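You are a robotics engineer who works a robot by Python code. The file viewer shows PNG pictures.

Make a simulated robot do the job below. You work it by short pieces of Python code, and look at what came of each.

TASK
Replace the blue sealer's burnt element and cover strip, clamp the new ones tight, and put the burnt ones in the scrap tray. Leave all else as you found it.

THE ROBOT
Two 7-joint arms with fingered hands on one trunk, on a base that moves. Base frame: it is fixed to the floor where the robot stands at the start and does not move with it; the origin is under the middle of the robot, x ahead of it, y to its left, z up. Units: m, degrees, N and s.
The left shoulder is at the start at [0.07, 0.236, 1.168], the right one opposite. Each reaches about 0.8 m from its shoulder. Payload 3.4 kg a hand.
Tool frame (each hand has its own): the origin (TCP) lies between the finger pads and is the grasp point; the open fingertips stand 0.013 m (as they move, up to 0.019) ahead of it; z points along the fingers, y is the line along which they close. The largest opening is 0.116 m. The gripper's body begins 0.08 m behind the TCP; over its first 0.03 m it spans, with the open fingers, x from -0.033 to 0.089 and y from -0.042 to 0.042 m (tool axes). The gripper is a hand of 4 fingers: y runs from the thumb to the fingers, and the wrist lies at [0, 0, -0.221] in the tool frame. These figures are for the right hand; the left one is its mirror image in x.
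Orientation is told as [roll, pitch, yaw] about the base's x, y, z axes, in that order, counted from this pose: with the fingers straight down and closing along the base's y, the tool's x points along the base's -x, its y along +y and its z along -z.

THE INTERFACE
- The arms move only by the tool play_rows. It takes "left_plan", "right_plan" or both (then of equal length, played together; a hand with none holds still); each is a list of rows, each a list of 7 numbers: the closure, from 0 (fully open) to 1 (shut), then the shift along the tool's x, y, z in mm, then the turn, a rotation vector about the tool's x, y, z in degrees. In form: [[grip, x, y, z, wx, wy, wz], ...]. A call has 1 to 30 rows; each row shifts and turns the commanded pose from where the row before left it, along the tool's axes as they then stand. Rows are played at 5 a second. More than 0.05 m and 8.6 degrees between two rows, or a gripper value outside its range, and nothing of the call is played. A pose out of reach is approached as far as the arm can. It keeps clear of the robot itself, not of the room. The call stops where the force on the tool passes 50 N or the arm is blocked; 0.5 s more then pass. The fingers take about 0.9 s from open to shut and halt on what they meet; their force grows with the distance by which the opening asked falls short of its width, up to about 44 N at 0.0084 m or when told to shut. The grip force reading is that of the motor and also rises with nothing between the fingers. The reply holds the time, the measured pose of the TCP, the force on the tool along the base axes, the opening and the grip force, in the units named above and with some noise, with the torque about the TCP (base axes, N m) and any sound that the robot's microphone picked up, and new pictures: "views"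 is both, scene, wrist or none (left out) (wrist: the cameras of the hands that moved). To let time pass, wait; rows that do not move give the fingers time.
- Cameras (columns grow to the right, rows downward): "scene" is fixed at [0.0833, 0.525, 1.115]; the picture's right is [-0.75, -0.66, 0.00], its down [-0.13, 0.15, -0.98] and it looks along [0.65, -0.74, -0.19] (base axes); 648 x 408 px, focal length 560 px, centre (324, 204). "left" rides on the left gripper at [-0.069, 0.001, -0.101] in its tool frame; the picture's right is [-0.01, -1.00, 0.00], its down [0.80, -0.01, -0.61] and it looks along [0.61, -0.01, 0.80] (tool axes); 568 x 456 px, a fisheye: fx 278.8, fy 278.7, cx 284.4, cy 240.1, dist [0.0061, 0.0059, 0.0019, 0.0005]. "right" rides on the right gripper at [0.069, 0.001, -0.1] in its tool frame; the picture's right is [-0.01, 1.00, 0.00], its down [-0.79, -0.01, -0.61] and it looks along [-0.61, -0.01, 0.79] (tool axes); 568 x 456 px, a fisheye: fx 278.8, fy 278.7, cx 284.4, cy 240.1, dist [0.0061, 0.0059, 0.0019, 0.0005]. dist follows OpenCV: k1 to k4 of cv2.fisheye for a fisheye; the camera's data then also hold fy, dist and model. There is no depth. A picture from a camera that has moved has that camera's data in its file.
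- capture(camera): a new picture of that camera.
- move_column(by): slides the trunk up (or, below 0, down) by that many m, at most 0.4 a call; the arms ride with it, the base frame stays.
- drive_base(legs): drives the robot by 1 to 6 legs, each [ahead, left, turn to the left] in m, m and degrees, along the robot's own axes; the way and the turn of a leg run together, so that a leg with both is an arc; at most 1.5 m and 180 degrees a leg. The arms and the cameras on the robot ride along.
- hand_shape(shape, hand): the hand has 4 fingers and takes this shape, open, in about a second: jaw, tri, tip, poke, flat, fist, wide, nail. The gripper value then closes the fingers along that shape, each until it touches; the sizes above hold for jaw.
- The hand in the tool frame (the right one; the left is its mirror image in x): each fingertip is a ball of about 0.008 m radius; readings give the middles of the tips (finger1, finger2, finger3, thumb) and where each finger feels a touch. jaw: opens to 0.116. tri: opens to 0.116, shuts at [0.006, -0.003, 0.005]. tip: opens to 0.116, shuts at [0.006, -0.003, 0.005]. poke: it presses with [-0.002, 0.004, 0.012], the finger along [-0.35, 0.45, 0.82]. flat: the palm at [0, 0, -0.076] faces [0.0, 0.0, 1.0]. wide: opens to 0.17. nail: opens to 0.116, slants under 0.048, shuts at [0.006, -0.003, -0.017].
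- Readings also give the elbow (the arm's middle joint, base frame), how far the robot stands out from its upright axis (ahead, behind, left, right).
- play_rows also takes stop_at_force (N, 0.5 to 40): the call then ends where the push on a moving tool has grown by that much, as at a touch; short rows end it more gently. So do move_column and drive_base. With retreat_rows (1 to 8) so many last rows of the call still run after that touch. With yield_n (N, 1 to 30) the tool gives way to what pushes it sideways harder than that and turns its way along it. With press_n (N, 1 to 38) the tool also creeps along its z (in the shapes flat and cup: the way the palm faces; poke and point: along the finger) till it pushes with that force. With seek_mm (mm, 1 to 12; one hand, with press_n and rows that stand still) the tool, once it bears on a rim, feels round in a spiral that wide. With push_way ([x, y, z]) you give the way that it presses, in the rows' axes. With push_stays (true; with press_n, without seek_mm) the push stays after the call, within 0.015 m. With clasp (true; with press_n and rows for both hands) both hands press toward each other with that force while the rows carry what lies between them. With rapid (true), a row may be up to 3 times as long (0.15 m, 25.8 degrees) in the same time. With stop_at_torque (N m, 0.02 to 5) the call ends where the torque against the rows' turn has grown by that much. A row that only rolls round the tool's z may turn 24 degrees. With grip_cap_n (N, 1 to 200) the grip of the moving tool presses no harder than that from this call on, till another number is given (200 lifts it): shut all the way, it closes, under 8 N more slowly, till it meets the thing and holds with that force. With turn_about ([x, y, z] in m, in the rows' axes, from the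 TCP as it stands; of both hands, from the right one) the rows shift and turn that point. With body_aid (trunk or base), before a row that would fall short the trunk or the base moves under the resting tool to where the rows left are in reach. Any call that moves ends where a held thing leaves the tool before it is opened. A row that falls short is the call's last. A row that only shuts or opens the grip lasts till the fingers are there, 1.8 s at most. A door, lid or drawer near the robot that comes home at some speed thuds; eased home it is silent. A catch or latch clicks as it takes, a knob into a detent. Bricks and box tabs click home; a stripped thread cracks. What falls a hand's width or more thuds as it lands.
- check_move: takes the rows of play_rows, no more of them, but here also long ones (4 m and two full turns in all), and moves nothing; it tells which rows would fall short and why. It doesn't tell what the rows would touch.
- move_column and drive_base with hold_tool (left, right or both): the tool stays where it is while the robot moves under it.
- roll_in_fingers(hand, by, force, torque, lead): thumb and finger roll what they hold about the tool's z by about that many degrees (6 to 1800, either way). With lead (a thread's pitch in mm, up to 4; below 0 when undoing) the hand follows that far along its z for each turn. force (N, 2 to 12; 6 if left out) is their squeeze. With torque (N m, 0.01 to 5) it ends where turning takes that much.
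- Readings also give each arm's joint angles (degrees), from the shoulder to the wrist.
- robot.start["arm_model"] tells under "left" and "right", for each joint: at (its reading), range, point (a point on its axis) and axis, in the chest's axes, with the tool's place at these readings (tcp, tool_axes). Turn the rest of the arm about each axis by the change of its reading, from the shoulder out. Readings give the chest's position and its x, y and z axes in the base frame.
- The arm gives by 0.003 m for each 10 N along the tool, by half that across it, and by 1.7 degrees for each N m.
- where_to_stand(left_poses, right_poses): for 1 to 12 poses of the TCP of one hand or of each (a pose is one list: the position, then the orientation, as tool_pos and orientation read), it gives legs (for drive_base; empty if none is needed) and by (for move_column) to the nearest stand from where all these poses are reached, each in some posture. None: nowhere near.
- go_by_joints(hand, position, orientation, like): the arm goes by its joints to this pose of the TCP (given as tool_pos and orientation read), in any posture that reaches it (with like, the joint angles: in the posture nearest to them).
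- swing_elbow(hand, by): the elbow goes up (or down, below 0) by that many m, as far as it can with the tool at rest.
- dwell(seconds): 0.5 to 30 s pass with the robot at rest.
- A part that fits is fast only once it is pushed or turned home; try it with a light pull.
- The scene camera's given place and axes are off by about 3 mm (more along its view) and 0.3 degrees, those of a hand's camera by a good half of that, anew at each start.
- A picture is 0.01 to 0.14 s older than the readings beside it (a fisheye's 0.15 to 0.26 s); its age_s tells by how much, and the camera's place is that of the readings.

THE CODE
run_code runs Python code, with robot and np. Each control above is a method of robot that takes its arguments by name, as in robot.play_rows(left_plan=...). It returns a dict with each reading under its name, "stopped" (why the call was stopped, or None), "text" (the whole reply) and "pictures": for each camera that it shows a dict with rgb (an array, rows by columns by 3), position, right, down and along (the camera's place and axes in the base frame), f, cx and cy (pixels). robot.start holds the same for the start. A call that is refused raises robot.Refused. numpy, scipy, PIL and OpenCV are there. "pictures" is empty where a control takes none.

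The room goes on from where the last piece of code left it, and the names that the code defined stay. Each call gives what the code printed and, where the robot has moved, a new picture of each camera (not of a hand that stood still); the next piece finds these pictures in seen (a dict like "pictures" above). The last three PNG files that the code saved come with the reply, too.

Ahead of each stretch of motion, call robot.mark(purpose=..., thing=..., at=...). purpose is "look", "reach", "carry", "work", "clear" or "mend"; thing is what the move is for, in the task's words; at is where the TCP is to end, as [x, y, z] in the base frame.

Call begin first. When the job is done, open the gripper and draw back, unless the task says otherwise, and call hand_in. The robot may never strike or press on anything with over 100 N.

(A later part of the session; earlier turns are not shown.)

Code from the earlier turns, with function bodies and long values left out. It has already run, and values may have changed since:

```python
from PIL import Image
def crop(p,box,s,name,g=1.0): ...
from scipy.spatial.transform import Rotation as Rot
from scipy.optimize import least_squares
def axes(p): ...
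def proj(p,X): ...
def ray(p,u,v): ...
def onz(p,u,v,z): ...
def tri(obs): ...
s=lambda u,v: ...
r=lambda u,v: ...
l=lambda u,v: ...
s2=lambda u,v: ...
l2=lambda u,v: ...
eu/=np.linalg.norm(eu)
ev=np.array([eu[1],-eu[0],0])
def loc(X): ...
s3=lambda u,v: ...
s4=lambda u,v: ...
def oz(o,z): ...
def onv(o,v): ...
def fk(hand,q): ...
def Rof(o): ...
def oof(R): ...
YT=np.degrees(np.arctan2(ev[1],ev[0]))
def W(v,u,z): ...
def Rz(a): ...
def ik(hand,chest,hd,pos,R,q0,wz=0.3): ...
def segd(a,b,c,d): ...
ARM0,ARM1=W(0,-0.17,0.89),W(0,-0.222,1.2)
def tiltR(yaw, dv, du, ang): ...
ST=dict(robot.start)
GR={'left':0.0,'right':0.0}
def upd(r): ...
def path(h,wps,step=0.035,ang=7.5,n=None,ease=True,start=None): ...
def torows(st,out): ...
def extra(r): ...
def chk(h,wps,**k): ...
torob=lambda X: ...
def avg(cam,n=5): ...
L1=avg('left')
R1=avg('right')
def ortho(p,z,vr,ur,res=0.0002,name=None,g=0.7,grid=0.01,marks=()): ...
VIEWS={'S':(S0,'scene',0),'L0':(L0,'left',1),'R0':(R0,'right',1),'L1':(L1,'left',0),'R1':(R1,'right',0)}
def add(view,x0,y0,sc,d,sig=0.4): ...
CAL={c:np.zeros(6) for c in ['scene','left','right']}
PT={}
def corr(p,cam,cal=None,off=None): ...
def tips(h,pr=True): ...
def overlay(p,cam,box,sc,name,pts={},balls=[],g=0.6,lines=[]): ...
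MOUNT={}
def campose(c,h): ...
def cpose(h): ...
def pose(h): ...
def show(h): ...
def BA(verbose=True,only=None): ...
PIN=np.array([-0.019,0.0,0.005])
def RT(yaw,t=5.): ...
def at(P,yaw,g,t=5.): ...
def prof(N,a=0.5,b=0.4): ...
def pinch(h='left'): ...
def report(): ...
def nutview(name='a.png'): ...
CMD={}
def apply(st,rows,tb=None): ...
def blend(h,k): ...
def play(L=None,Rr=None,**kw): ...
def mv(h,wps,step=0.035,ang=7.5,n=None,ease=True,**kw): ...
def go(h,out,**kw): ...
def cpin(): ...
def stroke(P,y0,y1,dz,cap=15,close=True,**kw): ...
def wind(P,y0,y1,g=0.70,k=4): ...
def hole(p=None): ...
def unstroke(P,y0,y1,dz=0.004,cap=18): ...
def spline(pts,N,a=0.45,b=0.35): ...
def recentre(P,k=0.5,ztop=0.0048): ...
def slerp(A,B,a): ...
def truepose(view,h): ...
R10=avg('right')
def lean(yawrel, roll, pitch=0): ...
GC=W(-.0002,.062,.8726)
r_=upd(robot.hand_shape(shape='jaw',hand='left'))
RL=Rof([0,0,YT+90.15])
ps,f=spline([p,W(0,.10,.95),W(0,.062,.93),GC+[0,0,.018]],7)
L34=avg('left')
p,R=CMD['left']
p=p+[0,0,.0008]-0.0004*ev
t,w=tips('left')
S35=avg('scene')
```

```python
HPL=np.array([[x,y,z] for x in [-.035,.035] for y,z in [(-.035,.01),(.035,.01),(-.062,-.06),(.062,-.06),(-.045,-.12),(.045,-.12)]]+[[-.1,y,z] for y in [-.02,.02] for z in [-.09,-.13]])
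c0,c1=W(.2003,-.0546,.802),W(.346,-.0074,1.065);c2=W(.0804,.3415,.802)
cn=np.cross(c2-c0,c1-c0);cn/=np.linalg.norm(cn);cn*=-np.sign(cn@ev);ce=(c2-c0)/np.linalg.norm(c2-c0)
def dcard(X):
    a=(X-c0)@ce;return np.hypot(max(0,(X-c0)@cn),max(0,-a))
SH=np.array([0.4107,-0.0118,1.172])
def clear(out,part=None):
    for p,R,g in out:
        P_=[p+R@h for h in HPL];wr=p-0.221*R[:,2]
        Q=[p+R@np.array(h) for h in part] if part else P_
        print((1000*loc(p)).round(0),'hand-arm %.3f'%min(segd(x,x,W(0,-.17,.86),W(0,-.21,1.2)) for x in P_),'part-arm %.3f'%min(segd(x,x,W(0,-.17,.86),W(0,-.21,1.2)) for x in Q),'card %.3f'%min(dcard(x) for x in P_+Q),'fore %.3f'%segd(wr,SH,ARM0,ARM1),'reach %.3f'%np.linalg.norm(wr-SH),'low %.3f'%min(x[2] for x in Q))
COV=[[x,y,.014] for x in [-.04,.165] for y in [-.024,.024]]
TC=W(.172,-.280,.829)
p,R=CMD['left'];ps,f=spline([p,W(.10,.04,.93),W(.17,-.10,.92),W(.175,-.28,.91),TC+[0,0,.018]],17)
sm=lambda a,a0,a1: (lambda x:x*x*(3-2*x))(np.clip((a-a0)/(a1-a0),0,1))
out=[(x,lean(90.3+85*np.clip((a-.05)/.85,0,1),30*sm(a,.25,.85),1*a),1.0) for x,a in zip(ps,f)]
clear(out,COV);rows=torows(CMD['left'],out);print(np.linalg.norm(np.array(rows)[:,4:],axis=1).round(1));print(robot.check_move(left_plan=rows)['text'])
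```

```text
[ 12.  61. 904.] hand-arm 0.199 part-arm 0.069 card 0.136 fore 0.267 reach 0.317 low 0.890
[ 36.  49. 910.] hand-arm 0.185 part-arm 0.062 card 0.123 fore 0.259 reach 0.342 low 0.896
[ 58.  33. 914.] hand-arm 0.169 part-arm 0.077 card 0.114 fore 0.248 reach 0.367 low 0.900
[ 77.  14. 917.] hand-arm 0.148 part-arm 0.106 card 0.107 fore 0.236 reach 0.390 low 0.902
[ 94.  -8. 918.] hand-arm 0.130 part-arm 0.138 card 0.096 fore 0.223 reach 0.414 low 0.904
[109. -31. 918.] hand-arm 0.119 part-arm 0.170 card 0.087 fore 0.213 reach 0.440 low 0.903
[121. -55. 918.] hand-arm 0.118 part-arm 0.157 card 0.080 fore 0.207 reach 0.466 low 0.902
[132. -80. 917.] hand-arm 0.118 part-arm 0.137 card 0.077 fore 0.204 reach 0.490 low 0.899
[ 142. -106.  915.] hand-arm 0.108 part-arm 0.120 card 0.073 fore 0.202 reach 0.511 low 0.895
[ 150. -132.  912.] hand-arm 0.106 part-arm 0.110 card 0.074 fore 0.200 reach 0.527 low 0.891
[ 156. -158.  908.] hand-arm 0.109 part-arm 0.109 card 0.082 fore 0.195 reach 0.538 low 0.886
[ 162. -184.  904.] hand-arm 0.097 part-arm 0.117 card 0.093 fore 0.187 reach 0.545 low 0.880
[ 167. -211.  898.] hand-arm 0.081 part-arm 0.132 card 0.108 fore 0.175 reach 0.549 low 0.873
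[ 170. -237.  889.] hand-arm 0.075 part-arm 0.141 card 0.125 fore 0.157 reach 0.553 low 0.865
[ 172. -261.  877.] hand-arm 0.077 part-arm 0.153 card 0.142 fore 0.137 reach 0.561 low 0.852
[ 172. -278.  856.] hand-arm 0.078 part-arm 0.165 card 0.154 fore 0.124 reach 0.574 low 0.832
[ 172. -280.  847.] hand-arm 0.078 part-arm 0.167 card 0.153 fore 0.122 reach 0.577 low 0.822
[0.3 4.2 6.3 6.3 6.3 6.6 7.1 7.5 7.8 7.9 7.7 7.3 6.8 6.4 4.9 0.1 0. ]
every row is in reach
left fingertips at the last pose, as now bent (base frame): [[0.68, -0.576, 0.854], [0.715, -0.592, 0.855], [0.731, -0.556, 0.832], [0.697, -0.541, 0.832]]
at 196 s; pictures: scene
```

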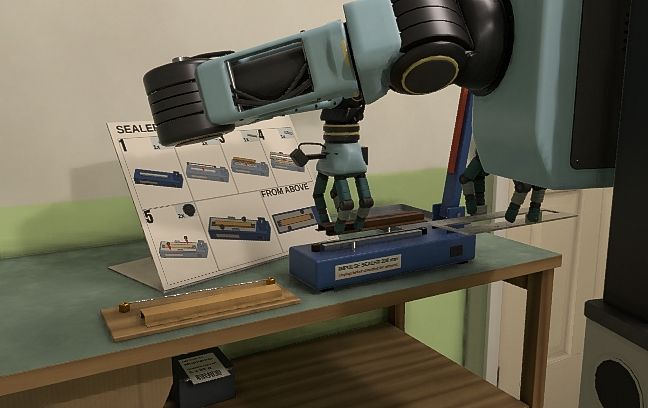

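```python
TC=W(.171,-.272,.829)
p,R=CMD['left'];ps,f=spline([p,W(.10,.04,.93),W(.17,-.10,.92),W(.175,-.27,.91),TC+[0,0,.014]],17)
out=[(x,lean(90.3+86*np.clip((a-.05)/.85,0,1),30*sm(a,.25,.85),2*a),1.0) for x,a in zip(ps,f)]
robot.mark(purpose='carry',thing="the burnt cover strip, to the scrap tray",at=TC.tolist())
go('left',out);print(ST['chest position'])
print('forearm clr',segd(np.array(ST['left_elbow']),pose('left')[0]-0.221*pose('left')[1][:,2],ARM0,ARM1))
L36=avg('left')
tr=[W(.118,-.189,.821),W(.383,-.189,.821),W(.383,-.356,.821),W(.118,-.356,.821),W(.118,-.189,.821)]
overlay(L36,'left',(0,0,568,456),2,'a.png',{},lines=[tr])
```

```text
left loc [ 170.2 -229.2  886.3] rd [ 170.5 -230.1  886.4] ori [ 29.46   1.2  150.86] F [0.2, -0.2, 1.0] T [-0.01, -0.01, 0.02] gap 0.0116 gf 0.1 elb [-0.04  0.08  1.07] q [65.1, 7.2, -53.7, 49.1, -107.1, 77.0, 125.5]
   meas-cmd [-0.8 42.8 43.3]
STOPPED stopped in row 16 (left hand): the held thing left the tool; the commanded pose is now the measured one
  > right_touch: [[0.0192, 0.0449, 0.005], -, -, [0.0187, -0.0411, 0.0038]]
  > left joints allow a turn about the tool's z of: [290.0, -50.0]
  > stopped in row 16 (left hand): the held thing left the tool; the commanded pose is now the measured one
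[0.2213, -0.1651, 1.1693]
forearm clr 0.1810049650410856
at 200 s; pictures: scene, right, left, a.png
```

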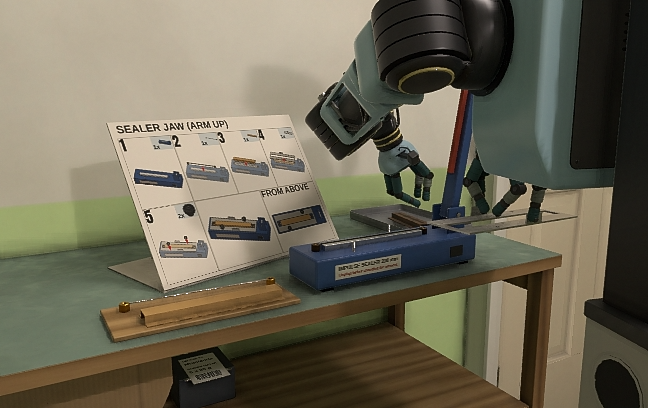

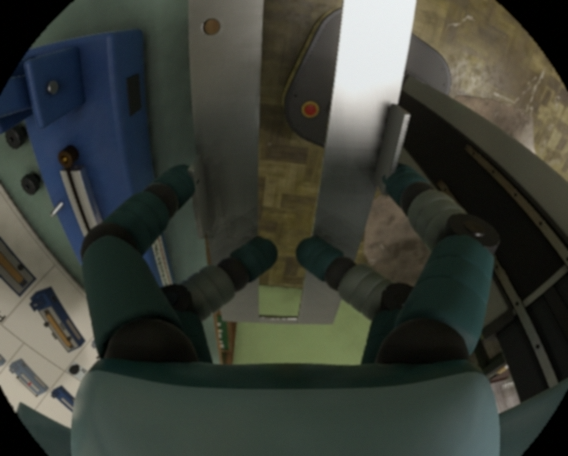

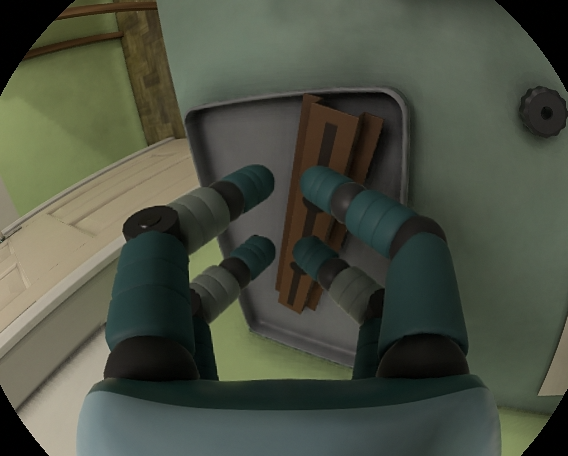

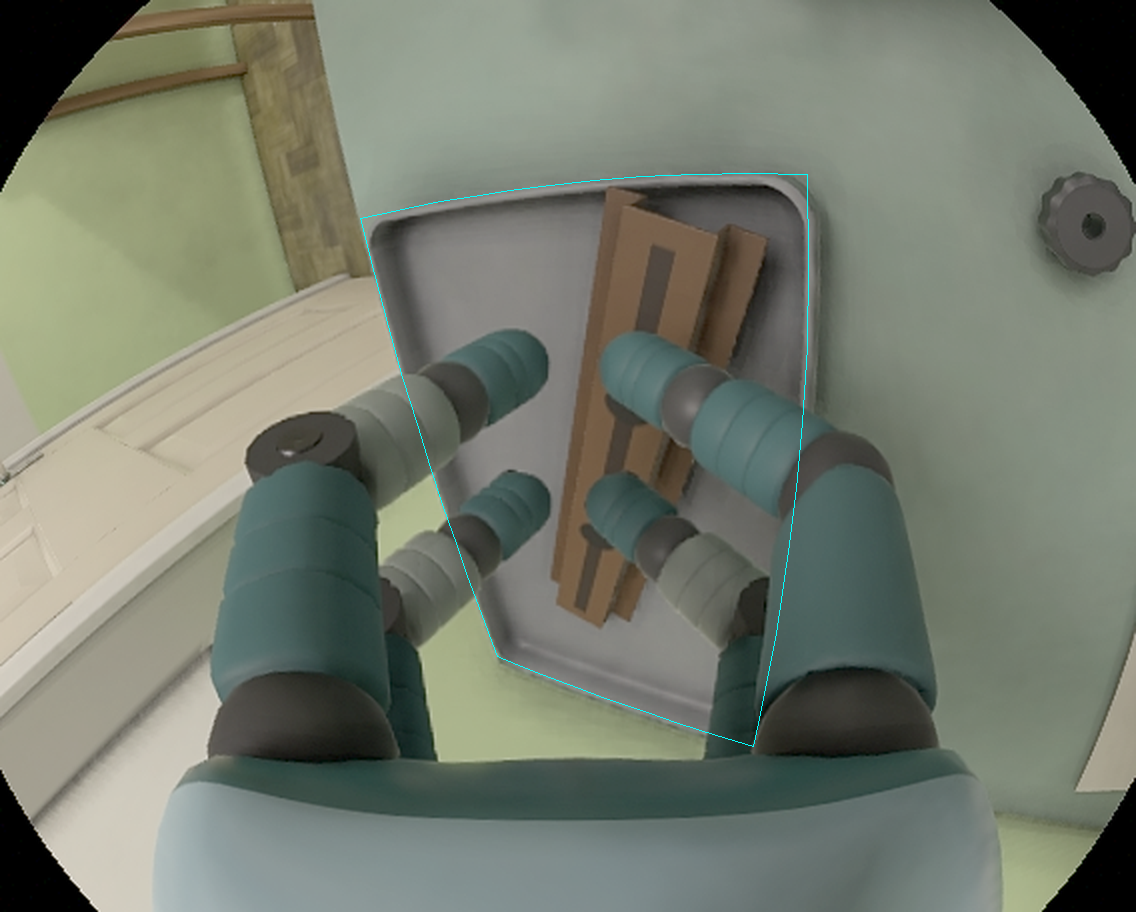

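```python
show('right');t,w=tips('right');print(ST.get('right_touch'))
R12=avg('right');S36=avg('scene')
a=np.hstack([np.array(crop(x,(170,0,440,340),2.4,'b.png',0.7)) for x in [R10,R12]]);Image.fromarray(a).save('b.png')
crop(L36,(260,70,420,330),5,'a.png',0.7);crop(S36,(340,190,470,240),10,'c.png',0.7)
q=corr(L36,'left')
for nm_,uv in dict(flNear1=(305,94),flNear2=(384,119.5),flFar1=(276,290),flFar2=(315,311)).items(): print(nm_,[(1000*loc(onz(q,*uv,z))).round(0) for z in [.804,.822]])
```

```text
right loc [-164.2 -127.7  930.7] rd [-164.7 -125.3  931.4] ori [ 0.15 -5.56 78.98] F [-0.3, 0.3, -4.1] T [0.05, -0.06, 0.02] gap 0.0591 gf 18.8 elb [-0.18 -0.45  1.14] q [84.3, 20.3, -89.4, 128.3, -94.5, 86.6, 84.2]
tips tool [[18.9, 50.0, 4.5], [-18.8, 11.8, 0.5], [-19.0, -12.4, -1.0], [17.8, -46.2, 3.9]] 
 loc [[-210.8, -153.5, 924.5], [-178.7, -110.9, 932.1], [-154.8, -107.2, 933.5], [-115.9, -137.8, 925.0]]
[[0.0192, 0.0449, 0.005], None, None, [0.0187, -0.0411, 0.0038]]
flNear1 [array([ 122., -253.,  804.]), array([ 121., -245.,  822.])]
flNear2 [array([ 139., -203.,  804.]), array([ 136., -200.,  822.])]
flFar1 [array([ 312., -311.,  804.]), array([ 291., -296.,  822.])]
flFar2 [array([ 328., -266.,  804.]), array([ 304., -256.,  822.])]
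at 200 s; pictures: b.png, a.png, c.png
```

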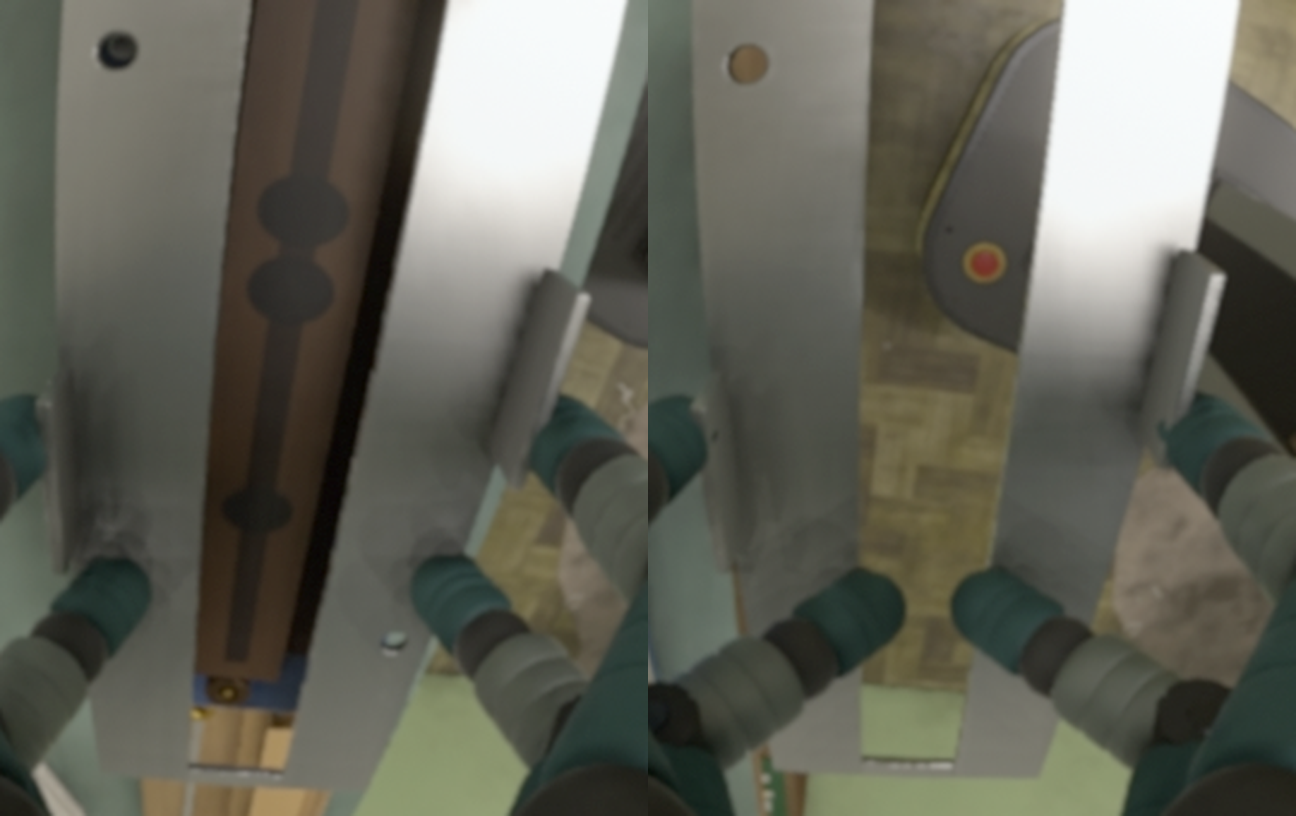

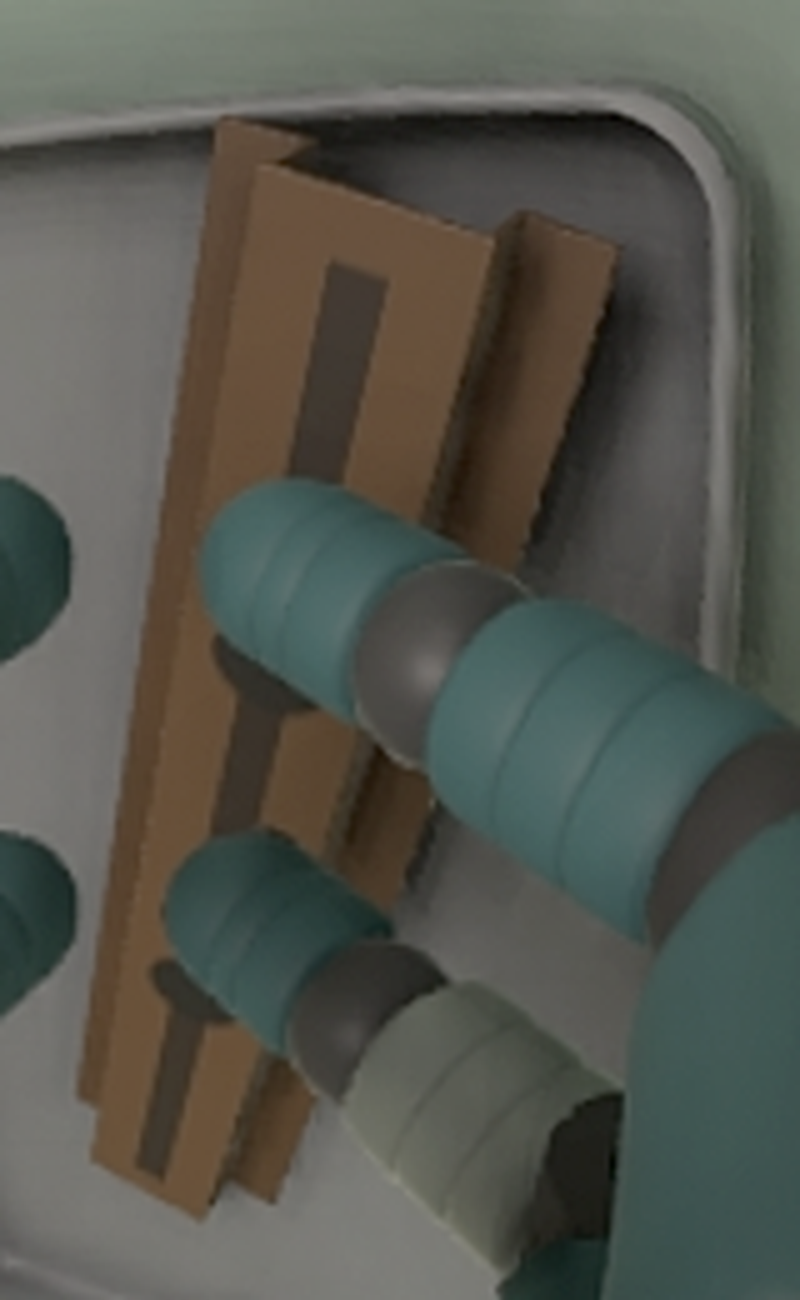

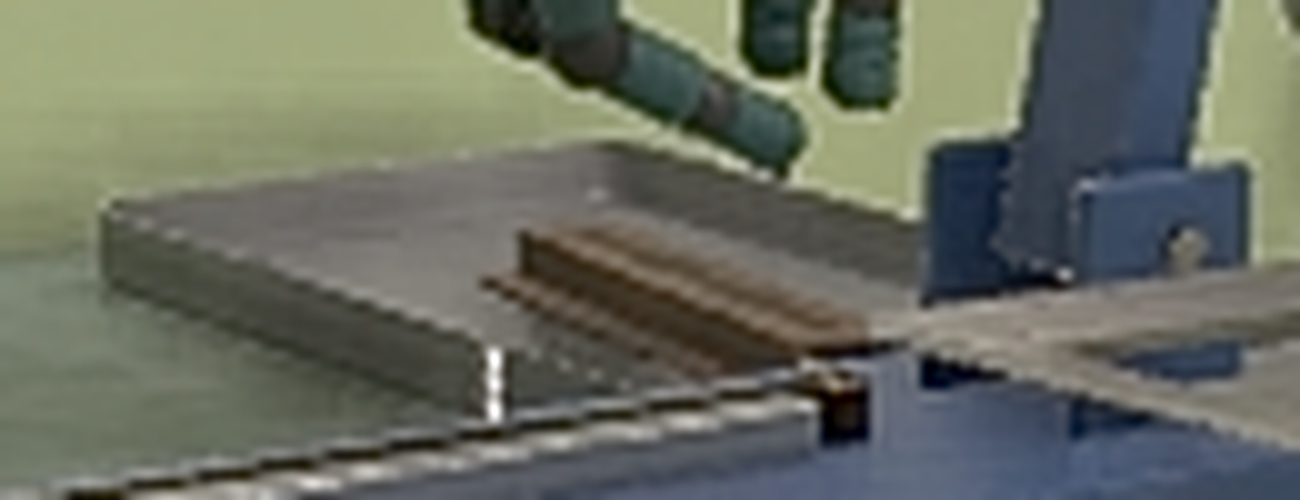

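```python
def toolcam(h,cal=None):
    M=MOUNT[h][1].T;c=dict(robot.start['pictures'][h]);c['position']=MOUNT[h][0].copy();c['right'],c['down'],c['along']=M
    return corr(c,h,cal)
CALR=np.array([-.0006,.0014,0,*CAL['right'][3:]]);TR=toolcam('right',CALR)
crop(R12,(170,0,440,340),4,'a.png',0.7);crop(R10,(170,0,440,340),4,'b.png',0.7)
```

```text
at 200 s; pictures: a.png, b.png
```

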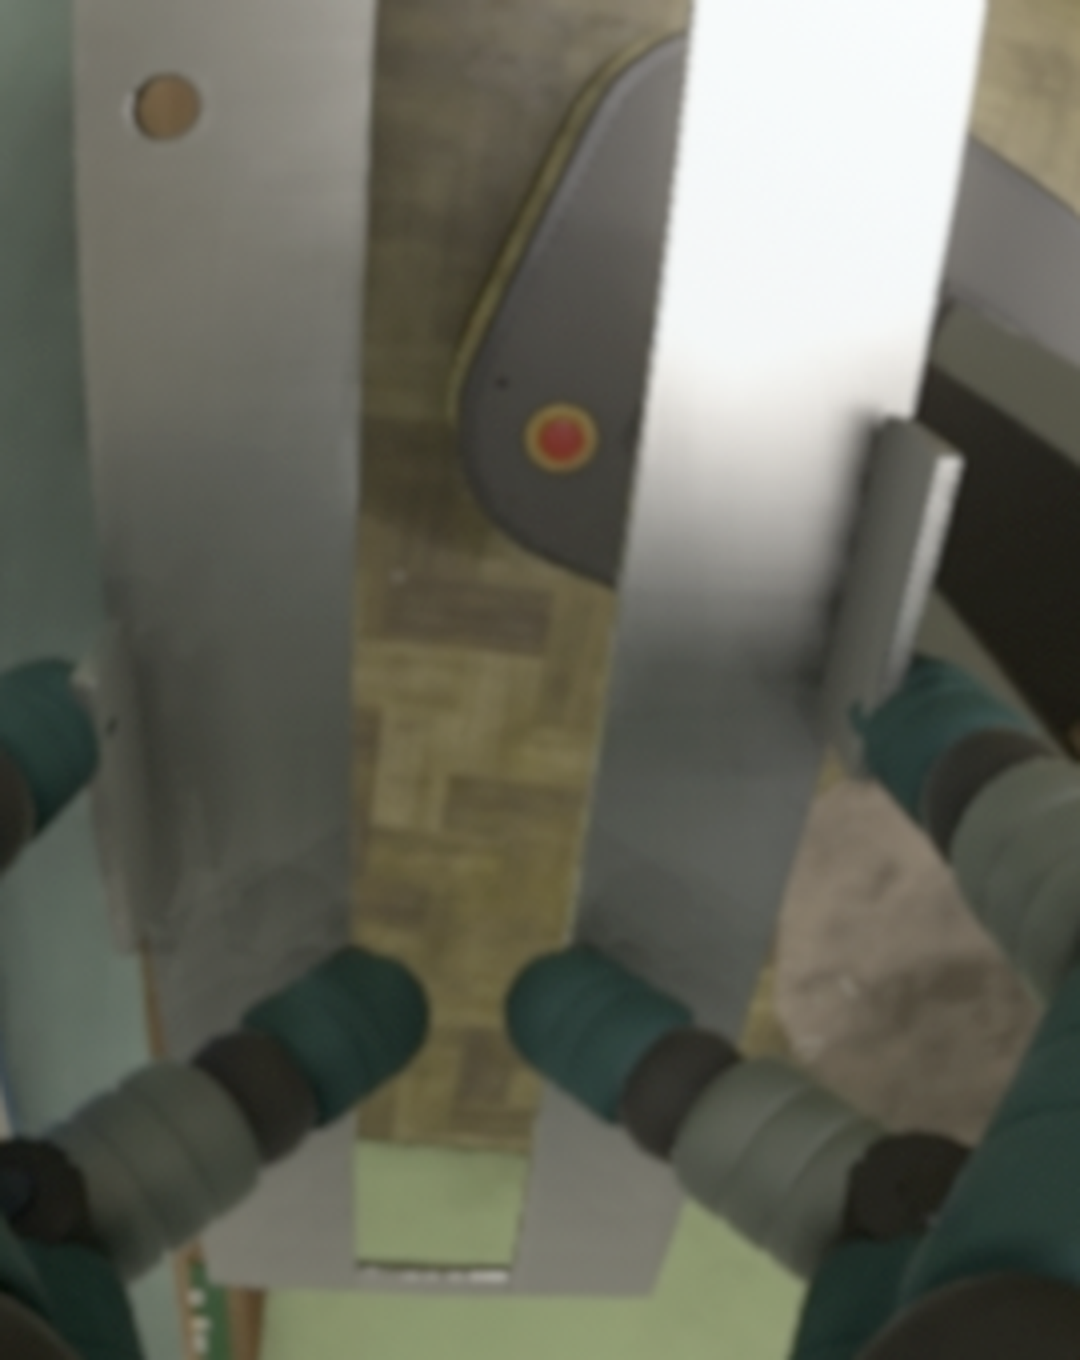

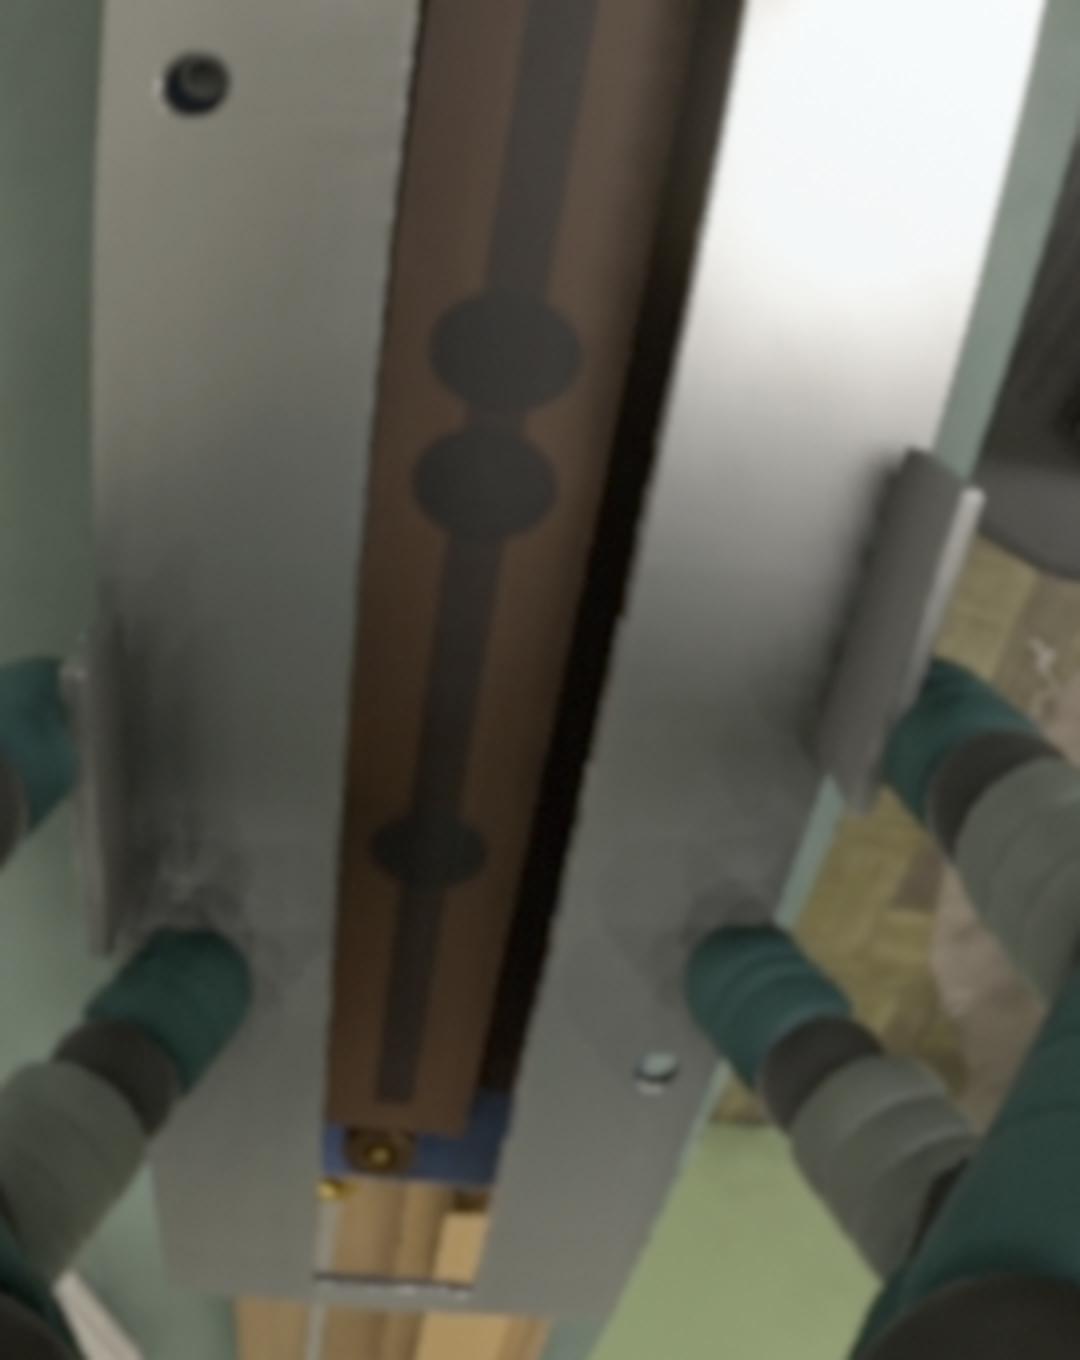

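```python
FM={'holeB':(.0339,-.0597,0),'holeA':(-.0339,.0597,0),'tabN_R':(-.0414,-.0335,.015),'tabN_L':(-.0414,.0033,.015),'tabF_R':(.0414,-.0033,.015),'tabF_L':(.0414,.0335,.015),'pl_farL':(.0428,.1304,0),'pl_nearL':(-.0428,.1304,0),'pl_farR':(.0428,-.1304,0),'pl_nearR':(-.0428,-.1304,0),'winNL':(-.0142,.1223,0),'winFL':(.0142,.1223,0)}
def fitframe(obs,x0=None):
    # frame axes (v,u,z) in the right tool's frame
    B=np.array([[0,-1,0],[-1,0,0],[0,0,-1.]])
    X=np.array([FM[k] for k in obs]);uv=np.array(list(obs.values()))
    def f(x): return (proj(TR,x[:3]+X@(Rot.from_rotvec(x[3:]).as_matrix()@B).T)-uv).ravel()
    s_=least_squares(f,[.019,0,.013,0,0,0]);x=s_.x;Rf=Rot.from_rotvec(x[3:]).as_matrix()@B
    print('pos',(x[:3]*1000).round(1),'rot',np.degrees(x[3:]).round(2),'rms %.2f'%np.sqrt((s_.fun**2).mean()))
    return x[:3],Rf
c4=lambda d:{k:(170+u/4,v/4) for k,(u,v) in d.items()}
for nm_,o,tc in [('lift',c4(dict(holeB=(194,85),holeA=(656,1075),tabN_R=(973,493),tabN_L=(858,808),tabF_R=(72,672),tabF_L=(98,952),pl_farL=(174,1296),pl_nearL=(610,1319))),[[.0193,.0447,.0037],[.0181,-.0416,.0048]]),
  ('now',c4(dict(holeB=(164,108),tabN_R=(950,459),tabN_L=(858,778),tabF_R=(84,678),tabF_L=(131,950),pl_farL=(210,1283),pl_nearL=(654,1296))),[[.0189,.045,.0045],[.0182,-.0411,.004]])]:
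    t0,Rf=fitframe(o);print(nm_,[(1000*Rf.T@(np.array(x)-t0)).round(1) for x in tc])
```

```text
pos [19.6  2.4 14.3] rot [0.04 3.01 7.39] rms 0.81
lift [array([-42. ,  -5.7,  10.5]), array([43.4,  6.6,  9.6])]
pos [19.7  2.6 17.7] rot [-0.33  3.63  4.04] rms 0.69
now [array([-42.4,  -3. ,  12.9]), array([43.5,  3.7, 14.1])]
at 200 s; pictures: none, as the robot has not moved
```

```python
q=corr(R1,'right')
print('sealer end',loc(onz(q,193,187,.856)),'table',[loc(onz(q,*uv,.802)).round(3) for uv in [(226,6),(131,23),(234,180),(245,300)]])
print('body',[loc(onz(corr(L1,'left'),378+u/7,25+v/7,.855)).round(3) for u,v in [(1243,520),(1055,1105)]])
p,R=CMD['right'];pin0=p+R@np.array([.0197,.0026,.0177]);print(loc(pin0))
FRM=np.array([[v,u,0] for v in [-.043,.043] for u in np.linspace(-.131,.131,7)])
pinT=W(-.022,-.300,.8065)
ps,f=spline([pin0,W(-.13,-.25,.915),W(-.03,-.30,.90),W(-.022,-.30,.87),pinT],10,0.6,0.3)
out=[]
for x,a in zip(ps,f):
    Rn=Rz(86*np.clip(a/.68,0,1))@R@Rot.from_euler('y',1.9*min(1,a/.7),degrees=True).as_matrix()
    out.append((x-Rn@np.array([.0197,.0026,.0177]),Rn,.45))
HPR=np.array([[x,y,z] for x in [-.035,.035] for y,z in [(-.058,.01),(.058,.01),(-.077,-.06),(.077,-.06),(-.045,-.12),(.045,-.12),(-.04,-.25),(.04,-.25)]]+[[.1,y,z] for y in [-.02,.02] for z in [-.09,-.13]])
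def dbody(X):
    l=loc(X);return np.linalg.norm(np.maximum(0,[abs(l[0])-.05,-.205-l[1],l[2]-.857]))
for pp,Rn,g in out:
    Q=[pp+Rn@(t0+Rf@m) for m in FRM];H=[pp+Rn@h for h in HPR]
    print((1000*loc(pp+Rn@t0)).round(0),'frame-arm %.3f'%min(segd(x,x,W(0,-.17,.86),W(0,-.21,1.2)) for x in Q),'frame-body %.3f'%min(dbody(x) for x in Q),'hand-arm %.3f'%min(segd(x,x,W(0,-.17,.86),W(0,-.215,1.2)) for x in H),'vmin %.3f vmax %.3f'%(min(loc(x)[0] for x in Q),max(loc(x)[0] for x in Q)),'z %.4f %.4f'%(min(x[2] for x in Q),max(x[2] for x in Q)))
print(robot.check_move(right_plan=torows(CMD['right'],out))['text'])
```

```text
sealer end [-0.0636 -0.2205  0.856 ] table [array([-0.093, -0.385,  0.802]), array([ 0.003, -0.384,  0.802]), array([-0.093, -0.202,  0.802]), array([-0.089, -0.003,  0.802])]
body [array([ 0.051, -0.196,  0.855]), array([-0.045, -0.197,  0.855])]
[-0.165  -0.1432  0.9106]
[-158. -161.  911.] frame-arm 0.108 frame-body 0.077 hand-arm 0.081 vmin -0.229 vmax -0.087 z 0.9075 0.9148
[-144. -189.  911.] frame-arm 0.092 frame-body 0.064 hand-arm 0.068 vmin -0.242 vmax -0.046 z 0.9082 0.9140
[-127. -215.  910.] frame-arm 0.079 frame-body 0.056 hand-arm 0.057 vmin -0.245 vmax -0.008 z 0.9074 0.9118
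[-106. -238.  906.] frame-arm 0.069 frame-body 0.054 hand-arm 0.049 vmin -0.239 vmax 0.026 z 0.9049 0.9079
[ -84. -259.  901.] frame-arm 0.066 frame-body 0.049 hand-arm 0.042 vmin -0.222 vmax 0.054 z 0.8999 0.9015
[ -61. -278.  891.] frame-arm 0.067 frame-body 0.046 hand-arm 0.038 vmin -0.196 vmax 0.074 z 0.8903 0.8917
[ -39. -292.  874.] frame-arm 0.077 frame-body 0.047 hand-arm 0.038 vmin -0.170 vmax 0.092 z 0.8728 0.8750
[ -25. -299.  847.] frame-arm 0.088 frame-body 0.051 hand-arm 0.041 vmin -0.157 vmax 0.106 z 0.8458 0.8481
[ -22. -300.  816.] frame-arm 0.100 frame-body 0.052 hand-arm 0.045 vmin -0.153 vmax 0.109 z 0.8148 0.8170
[ -22. -300.  806.] frame-arm 0.104 frame-body 0.052 hand-arm 0.047 vmin -0.153 vmax 0.109 z 0.8054 0.8076
every row is in reach
right fingertips at the last pose, as now bent (base frame): [[0.506, -0.56, 0.82], [0.479, -0.514, 0.826], [0.486, -0.49, 0.826], [0.53, -0.467, 0.82]]
at 200 s; pictures: scene
```

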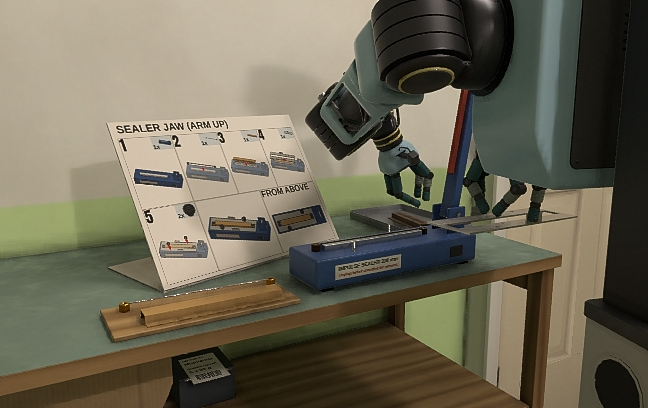

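```python
pinT=W(-.022,-.310,.8055)
ps,f=spline([pin0,W(-.135,-.26,.915),W(-.03,-.315,.90),W(-.022,-.31,.86),pinT+[0,0,.004]],10,0.6,0.35)
ps.append(pinT);f=list(f)+[1]
out=[]
for x,a in zip(ps,f):
    Rn=Rz(86*np.clip(a/.68,0,1))@R@Rot.from_euler('y',1.9*min(1,a/.7),degrees=True).as_matrix()
    out.append((x-Rn@np.array([.0197,.0026,.0177]),Rn,.45))
robot.mark(purpose='carry',thing="the clamp frame, down on the table",at=out[-1][0].tolist())
go('right',out,rapid=True)
R13=avg('right');crop(R13,(170,0,440,340),4,'a.png',0.7)
```

```text
right loc [ -38.  -306.9  824.8] rd [ -39.3 -307.5  825.6] ori [ -0.36  -3.58 165.04] F [0.2, -0.1, -5.4] T [0.06, 0.07, -0.02] gap 0.0697 gf 15.1 elb [-0.24 -0.52  1.12] q [78.3, 38.4, -97.3, 102.6, -99.7, 80.3, -44.1]
   meas-cmd [2.8 1.9 0.5]
  > right_touch: [[0.0189, 0.0446, 0.0045], -, -, [0.0173, -0.0412, 0.0042]]
  > right joints allow a turn about the tool's z of: [220.0, -120.0]
at 204 s; pictures: scene, right, left, a.png
```

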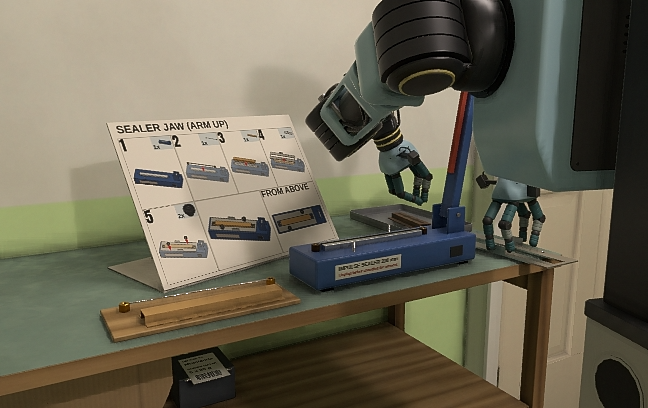

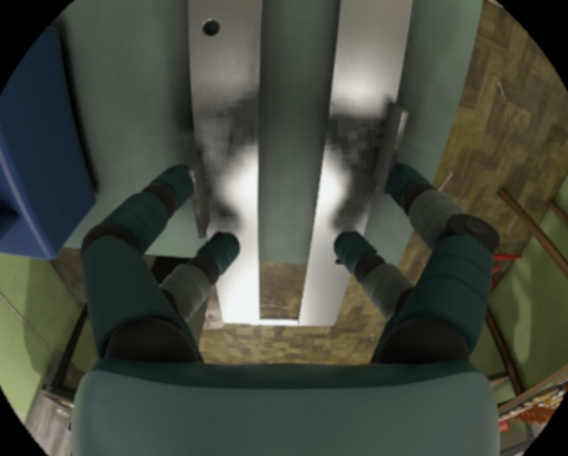

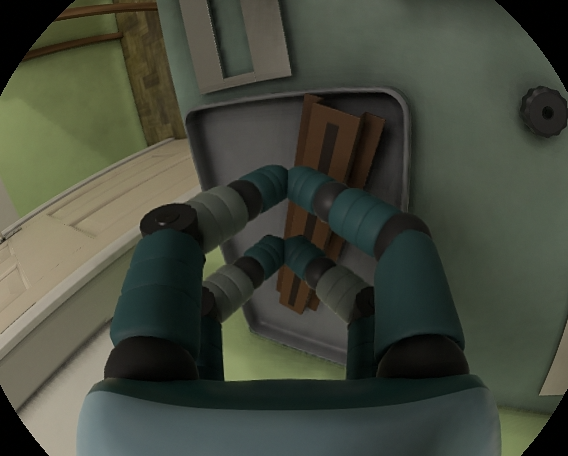

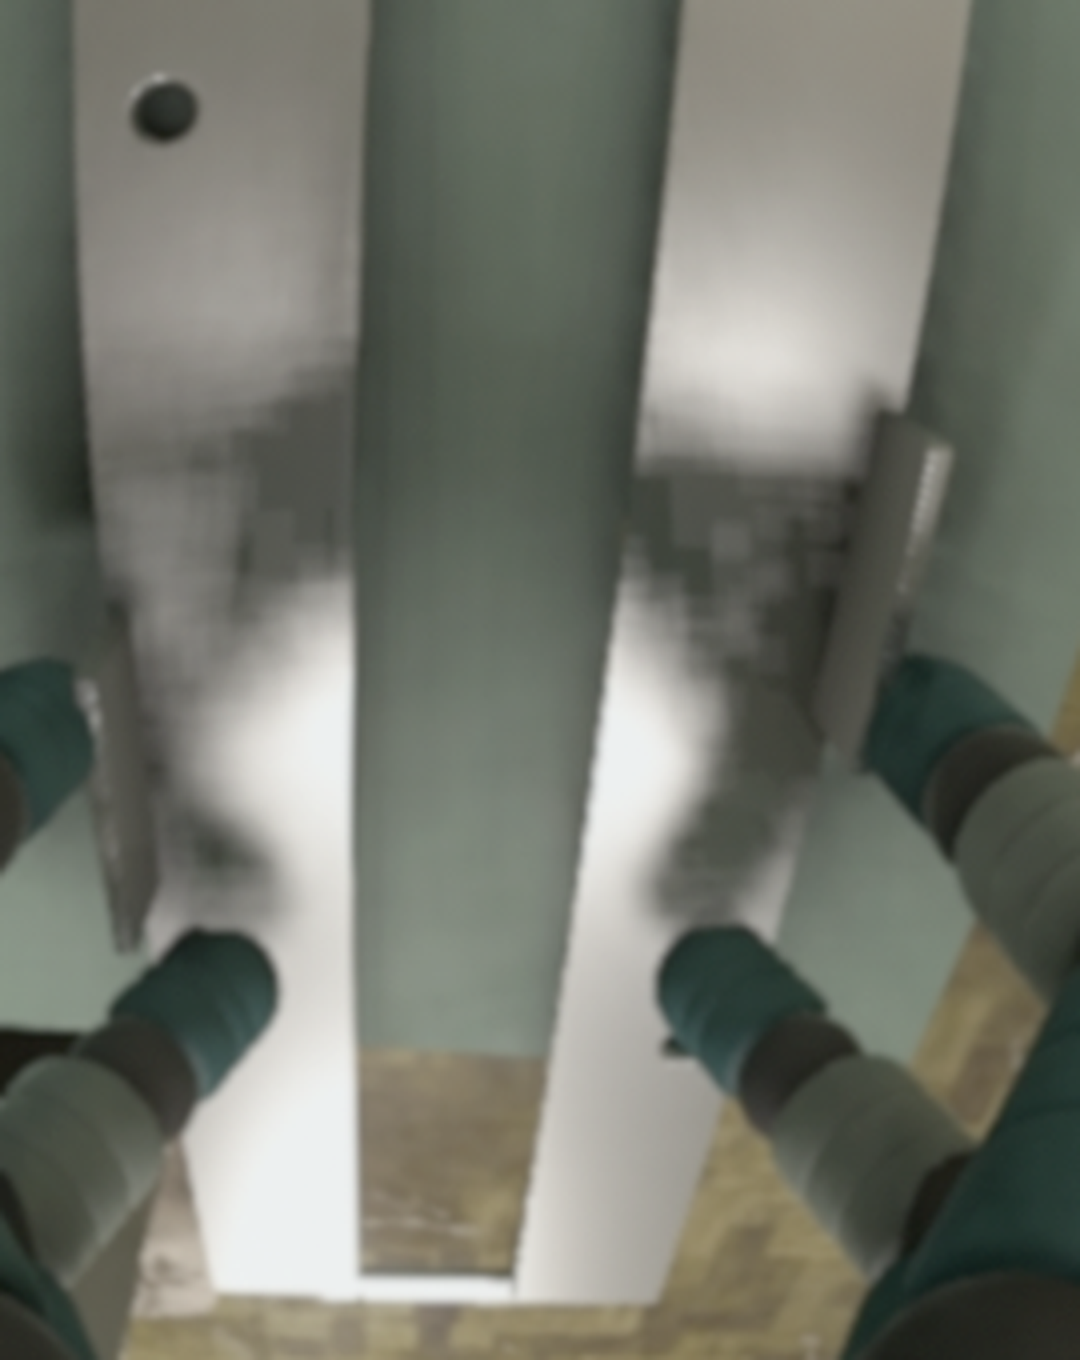

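```python
p,R=CMD['right']
go('right',[(p-[0,0,z]-0.002*ev,R,.45) for z in [.002,.004,.006,.008,.010]],stop_at_force=4.5)
```

```text
right loc [ -40.7 -307.7  820.4] rd [ -39.4 -307.6  820.1] ori [ -0.16  -3.54 165.08] F [0.3, 1.0, -1.8] T [-0.03, 0.05, 0.0] gap 0.0598 gf 18.0 elb [-0.23 -0.52  1.11] q [77.9, 38.4, -97.6, 102.7, -100.3, 79.9, -43.8]
   meas-cmd [2.1 1.1 6.1]
STOPPED stopped in row 5 (right hand): the force on the tool changed by as much as was asked; the commanded pose now lies on the row's line, as far along as the tool got
  > right_touch: [[0.0185, 0.045, 0.0035], -, -, [0.0179, -0.041, 0.0039]]
  > right joints allow a turn about the tool's z of: [220.0, -120.0]
  > stopped in row 5 (right hand): the force on the tool changed by as much as was asked; the commanded pose now lies on the row's line, as far along as the tool got
at 206 s; pictures: scene, right
```

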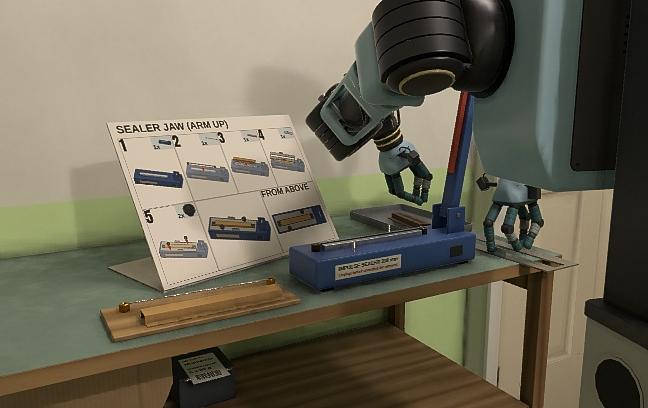

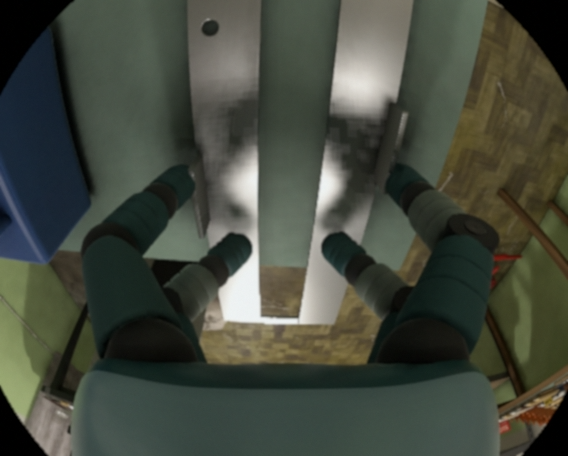

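```python
p,R=CMD['right'];FRAME_DN=(p.copy(),R.copy())
robot.mark(purpose='clear',thing="the clamp frame",at=(p+[0,0,.03]-0.0*ev).tolist())
go('right',[(p,R,.2),(p,R,.08),(p+[0,0,.008],R,.08),(p+[0,0,.022],R,.08),(p+[0,0,.028],R,.08)])
L37=avg('left');S37=avg('scene');R14=avg('right')
q=corr(L36,'left');qs=corr(S36,'scene')
cm={'a':((-.1015,-.024,0),(220,118)),'b':((-.1015,.024,0),(620,245)),'c':((-.1015,-.0133,.0115),(262,167)),'d':((-.1015,.0133,.0115),(493,240)),'e':((.1015,-.0133,.0115),(92,1160)),'f':((.1015,.0133,.0115),(205,1220)),'g':((.1015,.024,0),(275,1203)),'h':((.1015,-.024,0),(80,1100))}
Xm=np.array([v[0] for v in cm.values()]);uv=np.array([v[1] for v in cm.values()])/5+[260,70]
BW=np.c_[ev,eu,[0,0,1]]
def tf(x,X): return W(*x[:3])+np.array(X)@(BW@Rot.from_euler('xyz',x[3:]).as_matrix()).T
def f(x): return np.r_[(proj(q,tf(x,Xm))-uv).ravel(),(proj(qs,tf(x,[[.1015,.024,0],[.1015,.0133,.0115]]))-np.array([[483,280],[520,233]])/10-[340,190]).ravel()]
s_=least_squares(f,[.22,-.255,.81,0,0,-.3]);xc=s_.x;print(xc[:3],np.degrees(xc[3:]),s_.fun.round(1))
for k,X in zip(cm,tf(xc,Xm)): print(k,(1000*loc(X)).round(1))
```

```text
right loc [ -41.6 -307.1  848.7] rd [ -42.7 -307.1  848.8] ori [ -0.37  -3.48 165.04] F [0.6, -0.1, -0.1] T [-0.02, 0.03, 0.02] gap 0.1069 gf 0.1 elb [-0.24 -0.52  1.13] q [80.3, 39.9, -95.6, 105.5, -97.9, 82.9, -43.2]
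   meas-cmd [-1.   0.8 -0.3]
  > right joints allow a turn about the tool's z of: [220.0, -120.0]
[ 0.2239 -0.256   0.8122] [ -0.3793   4.6752 -18.941 ] [-0.1  0.1 -0.6  0.6 -0.1 -0.6  0.5 -0.1  0.2  0.   0.1  0.2  0.2  0.1 -0.6 -0.5 -0.5  0.1 -0.1  0. ]
a [ 120.5 -245.9  820.7]
b [ 136.  -200.5  820.3]
c [ 124.8 -236.   832. ]
d [ 133.5 -210.9  831.9]
e [ 316.2 -301.7  815.5]
f [ 324.8 -276.5  815.3]
g [ 327.4 -266.2  803.8]
h [ 311.8 -311.6  804.1]
at 208 s; pictures: scene, right
```

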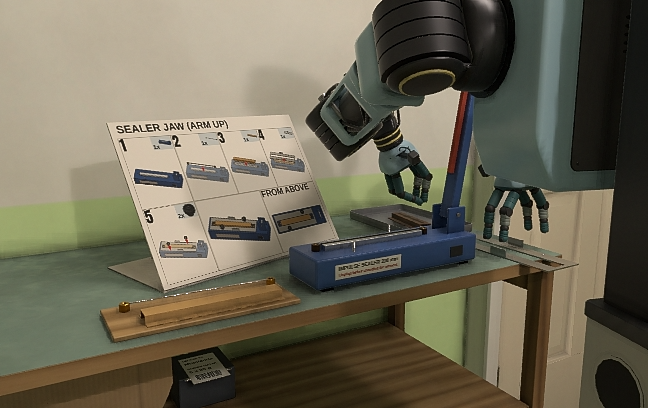

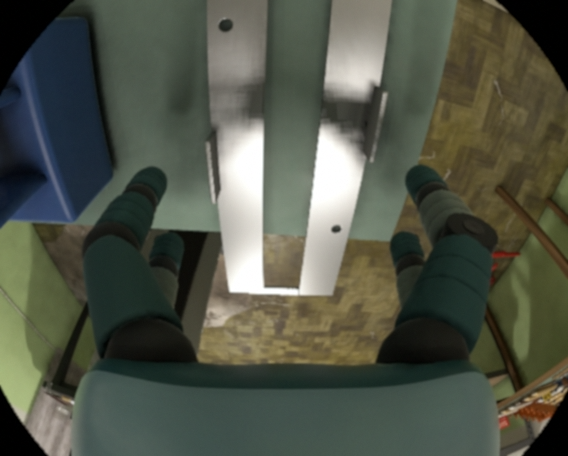

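```python
CMD['left']=pose('left')
RD=lean(102,0,31)
def atR(P,R,g): return (np.array(P)-R@PIN,R,g)
P0=cpin();R0_=CMD['left'][1];D1=W(.155,-.2325,.8385)
robot.mark(purpose='mend',thing="the burnt cover strip, off the tray's rim",at=atR(D1,RD,1)[0].tolist())
ps,f=spline([P0,W(.155,-.2325,.885),D1+[0,0,.008]],11,0.5,0.4)
out=[atR(x,slerp(R0_,RD,min(1,a/.92)),1.0) for x,a in zip(ps,f)]
clear(out[::3]);print(np.linalg.norm(np.array(torows(CMD['left'],out))[:,4:],axis=1).round(1))
print(robot.check_move(left_plan=torows(CMD['left'],out+[atR(W(.165,-.25,.824),RD,1),atR(W(.180,-.272,.823),RD,1)]))['text'])
go('left',out,rapid=True);report()
L38=avg('left');t,w=tips('left');overlay(L38,'left',(130,40,440,330),4,'a.png',{k:X for k,X in zip(cm,tf(xc,Xm))},w)
```

```text
[ 171. -232.  887.] hand-arm 0.074 part-arm 0.074 card 0.122 fore 0.158 reach 0.550 low 0.859
[ 170. -239.  880.] hand-arm 0.079 part-arm 0.079 card 0.124 fore 0.144 reach 0.544 low 0.848
[ 164. -244.  872.] hand-arm 0.098 part-arm 0.098 card 0.126 fore 0.133 reach 0.532 low 0.841
[ 158. -246.  862.] hand-arm 0.088 part-arm 0.088 card 0.107 fore 0.126 reach 0.520 low 0.835
[3.9 7.8 7.8 7.8 7.8 7.8 7.8 7.8 7.8 4.8 0. ]
every row is in reach
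left fingertips at the last pose, as now bent (base frame): [[0.711, -0.557, 0.825], [0.705, -0.589, 0.844], [0.717, -0.591, 0.844], [0.722, -0.559, 0.825]]
left loc [ 158.2 -246.   860.6] rd [ 157.3 -246.   861.1] ori [ 0.2  30.81 82.2 ] F [-0.7, 0.2, 0.0] T [0.06, 0.03, -0.01] gap 0.0 gf 8.2 elb [-0.05  0.11  1.05] q [61.5, 13.6, -63.7, 65.0, -112.2, 64.7, 68.5]
   meas-cmd [ 0.3 -0.   0. ]
  > left joints allow a turn about the tool's z of: [240.0, -110.0]
pinch [ 155.3 -232.5  846.6] F(v,u,z) [-0.7 -0.   0. ] Tz about pinch -0.020 clock 210.9
tips tool [[-19.0, 5.1, 4.0], [18.8, 6.6, 4.7], [19.2, -6.1, 4.7], [-17.9, -6.0, 2.9]] 
 loc [[150.2, -233.0, 847.4], [155.6, -265.5, 866.2], [168.1, -263.2, 866.4], [161.2, -231.1, 848.9]]
at 211 s; pictures: scene, left, a.png
```

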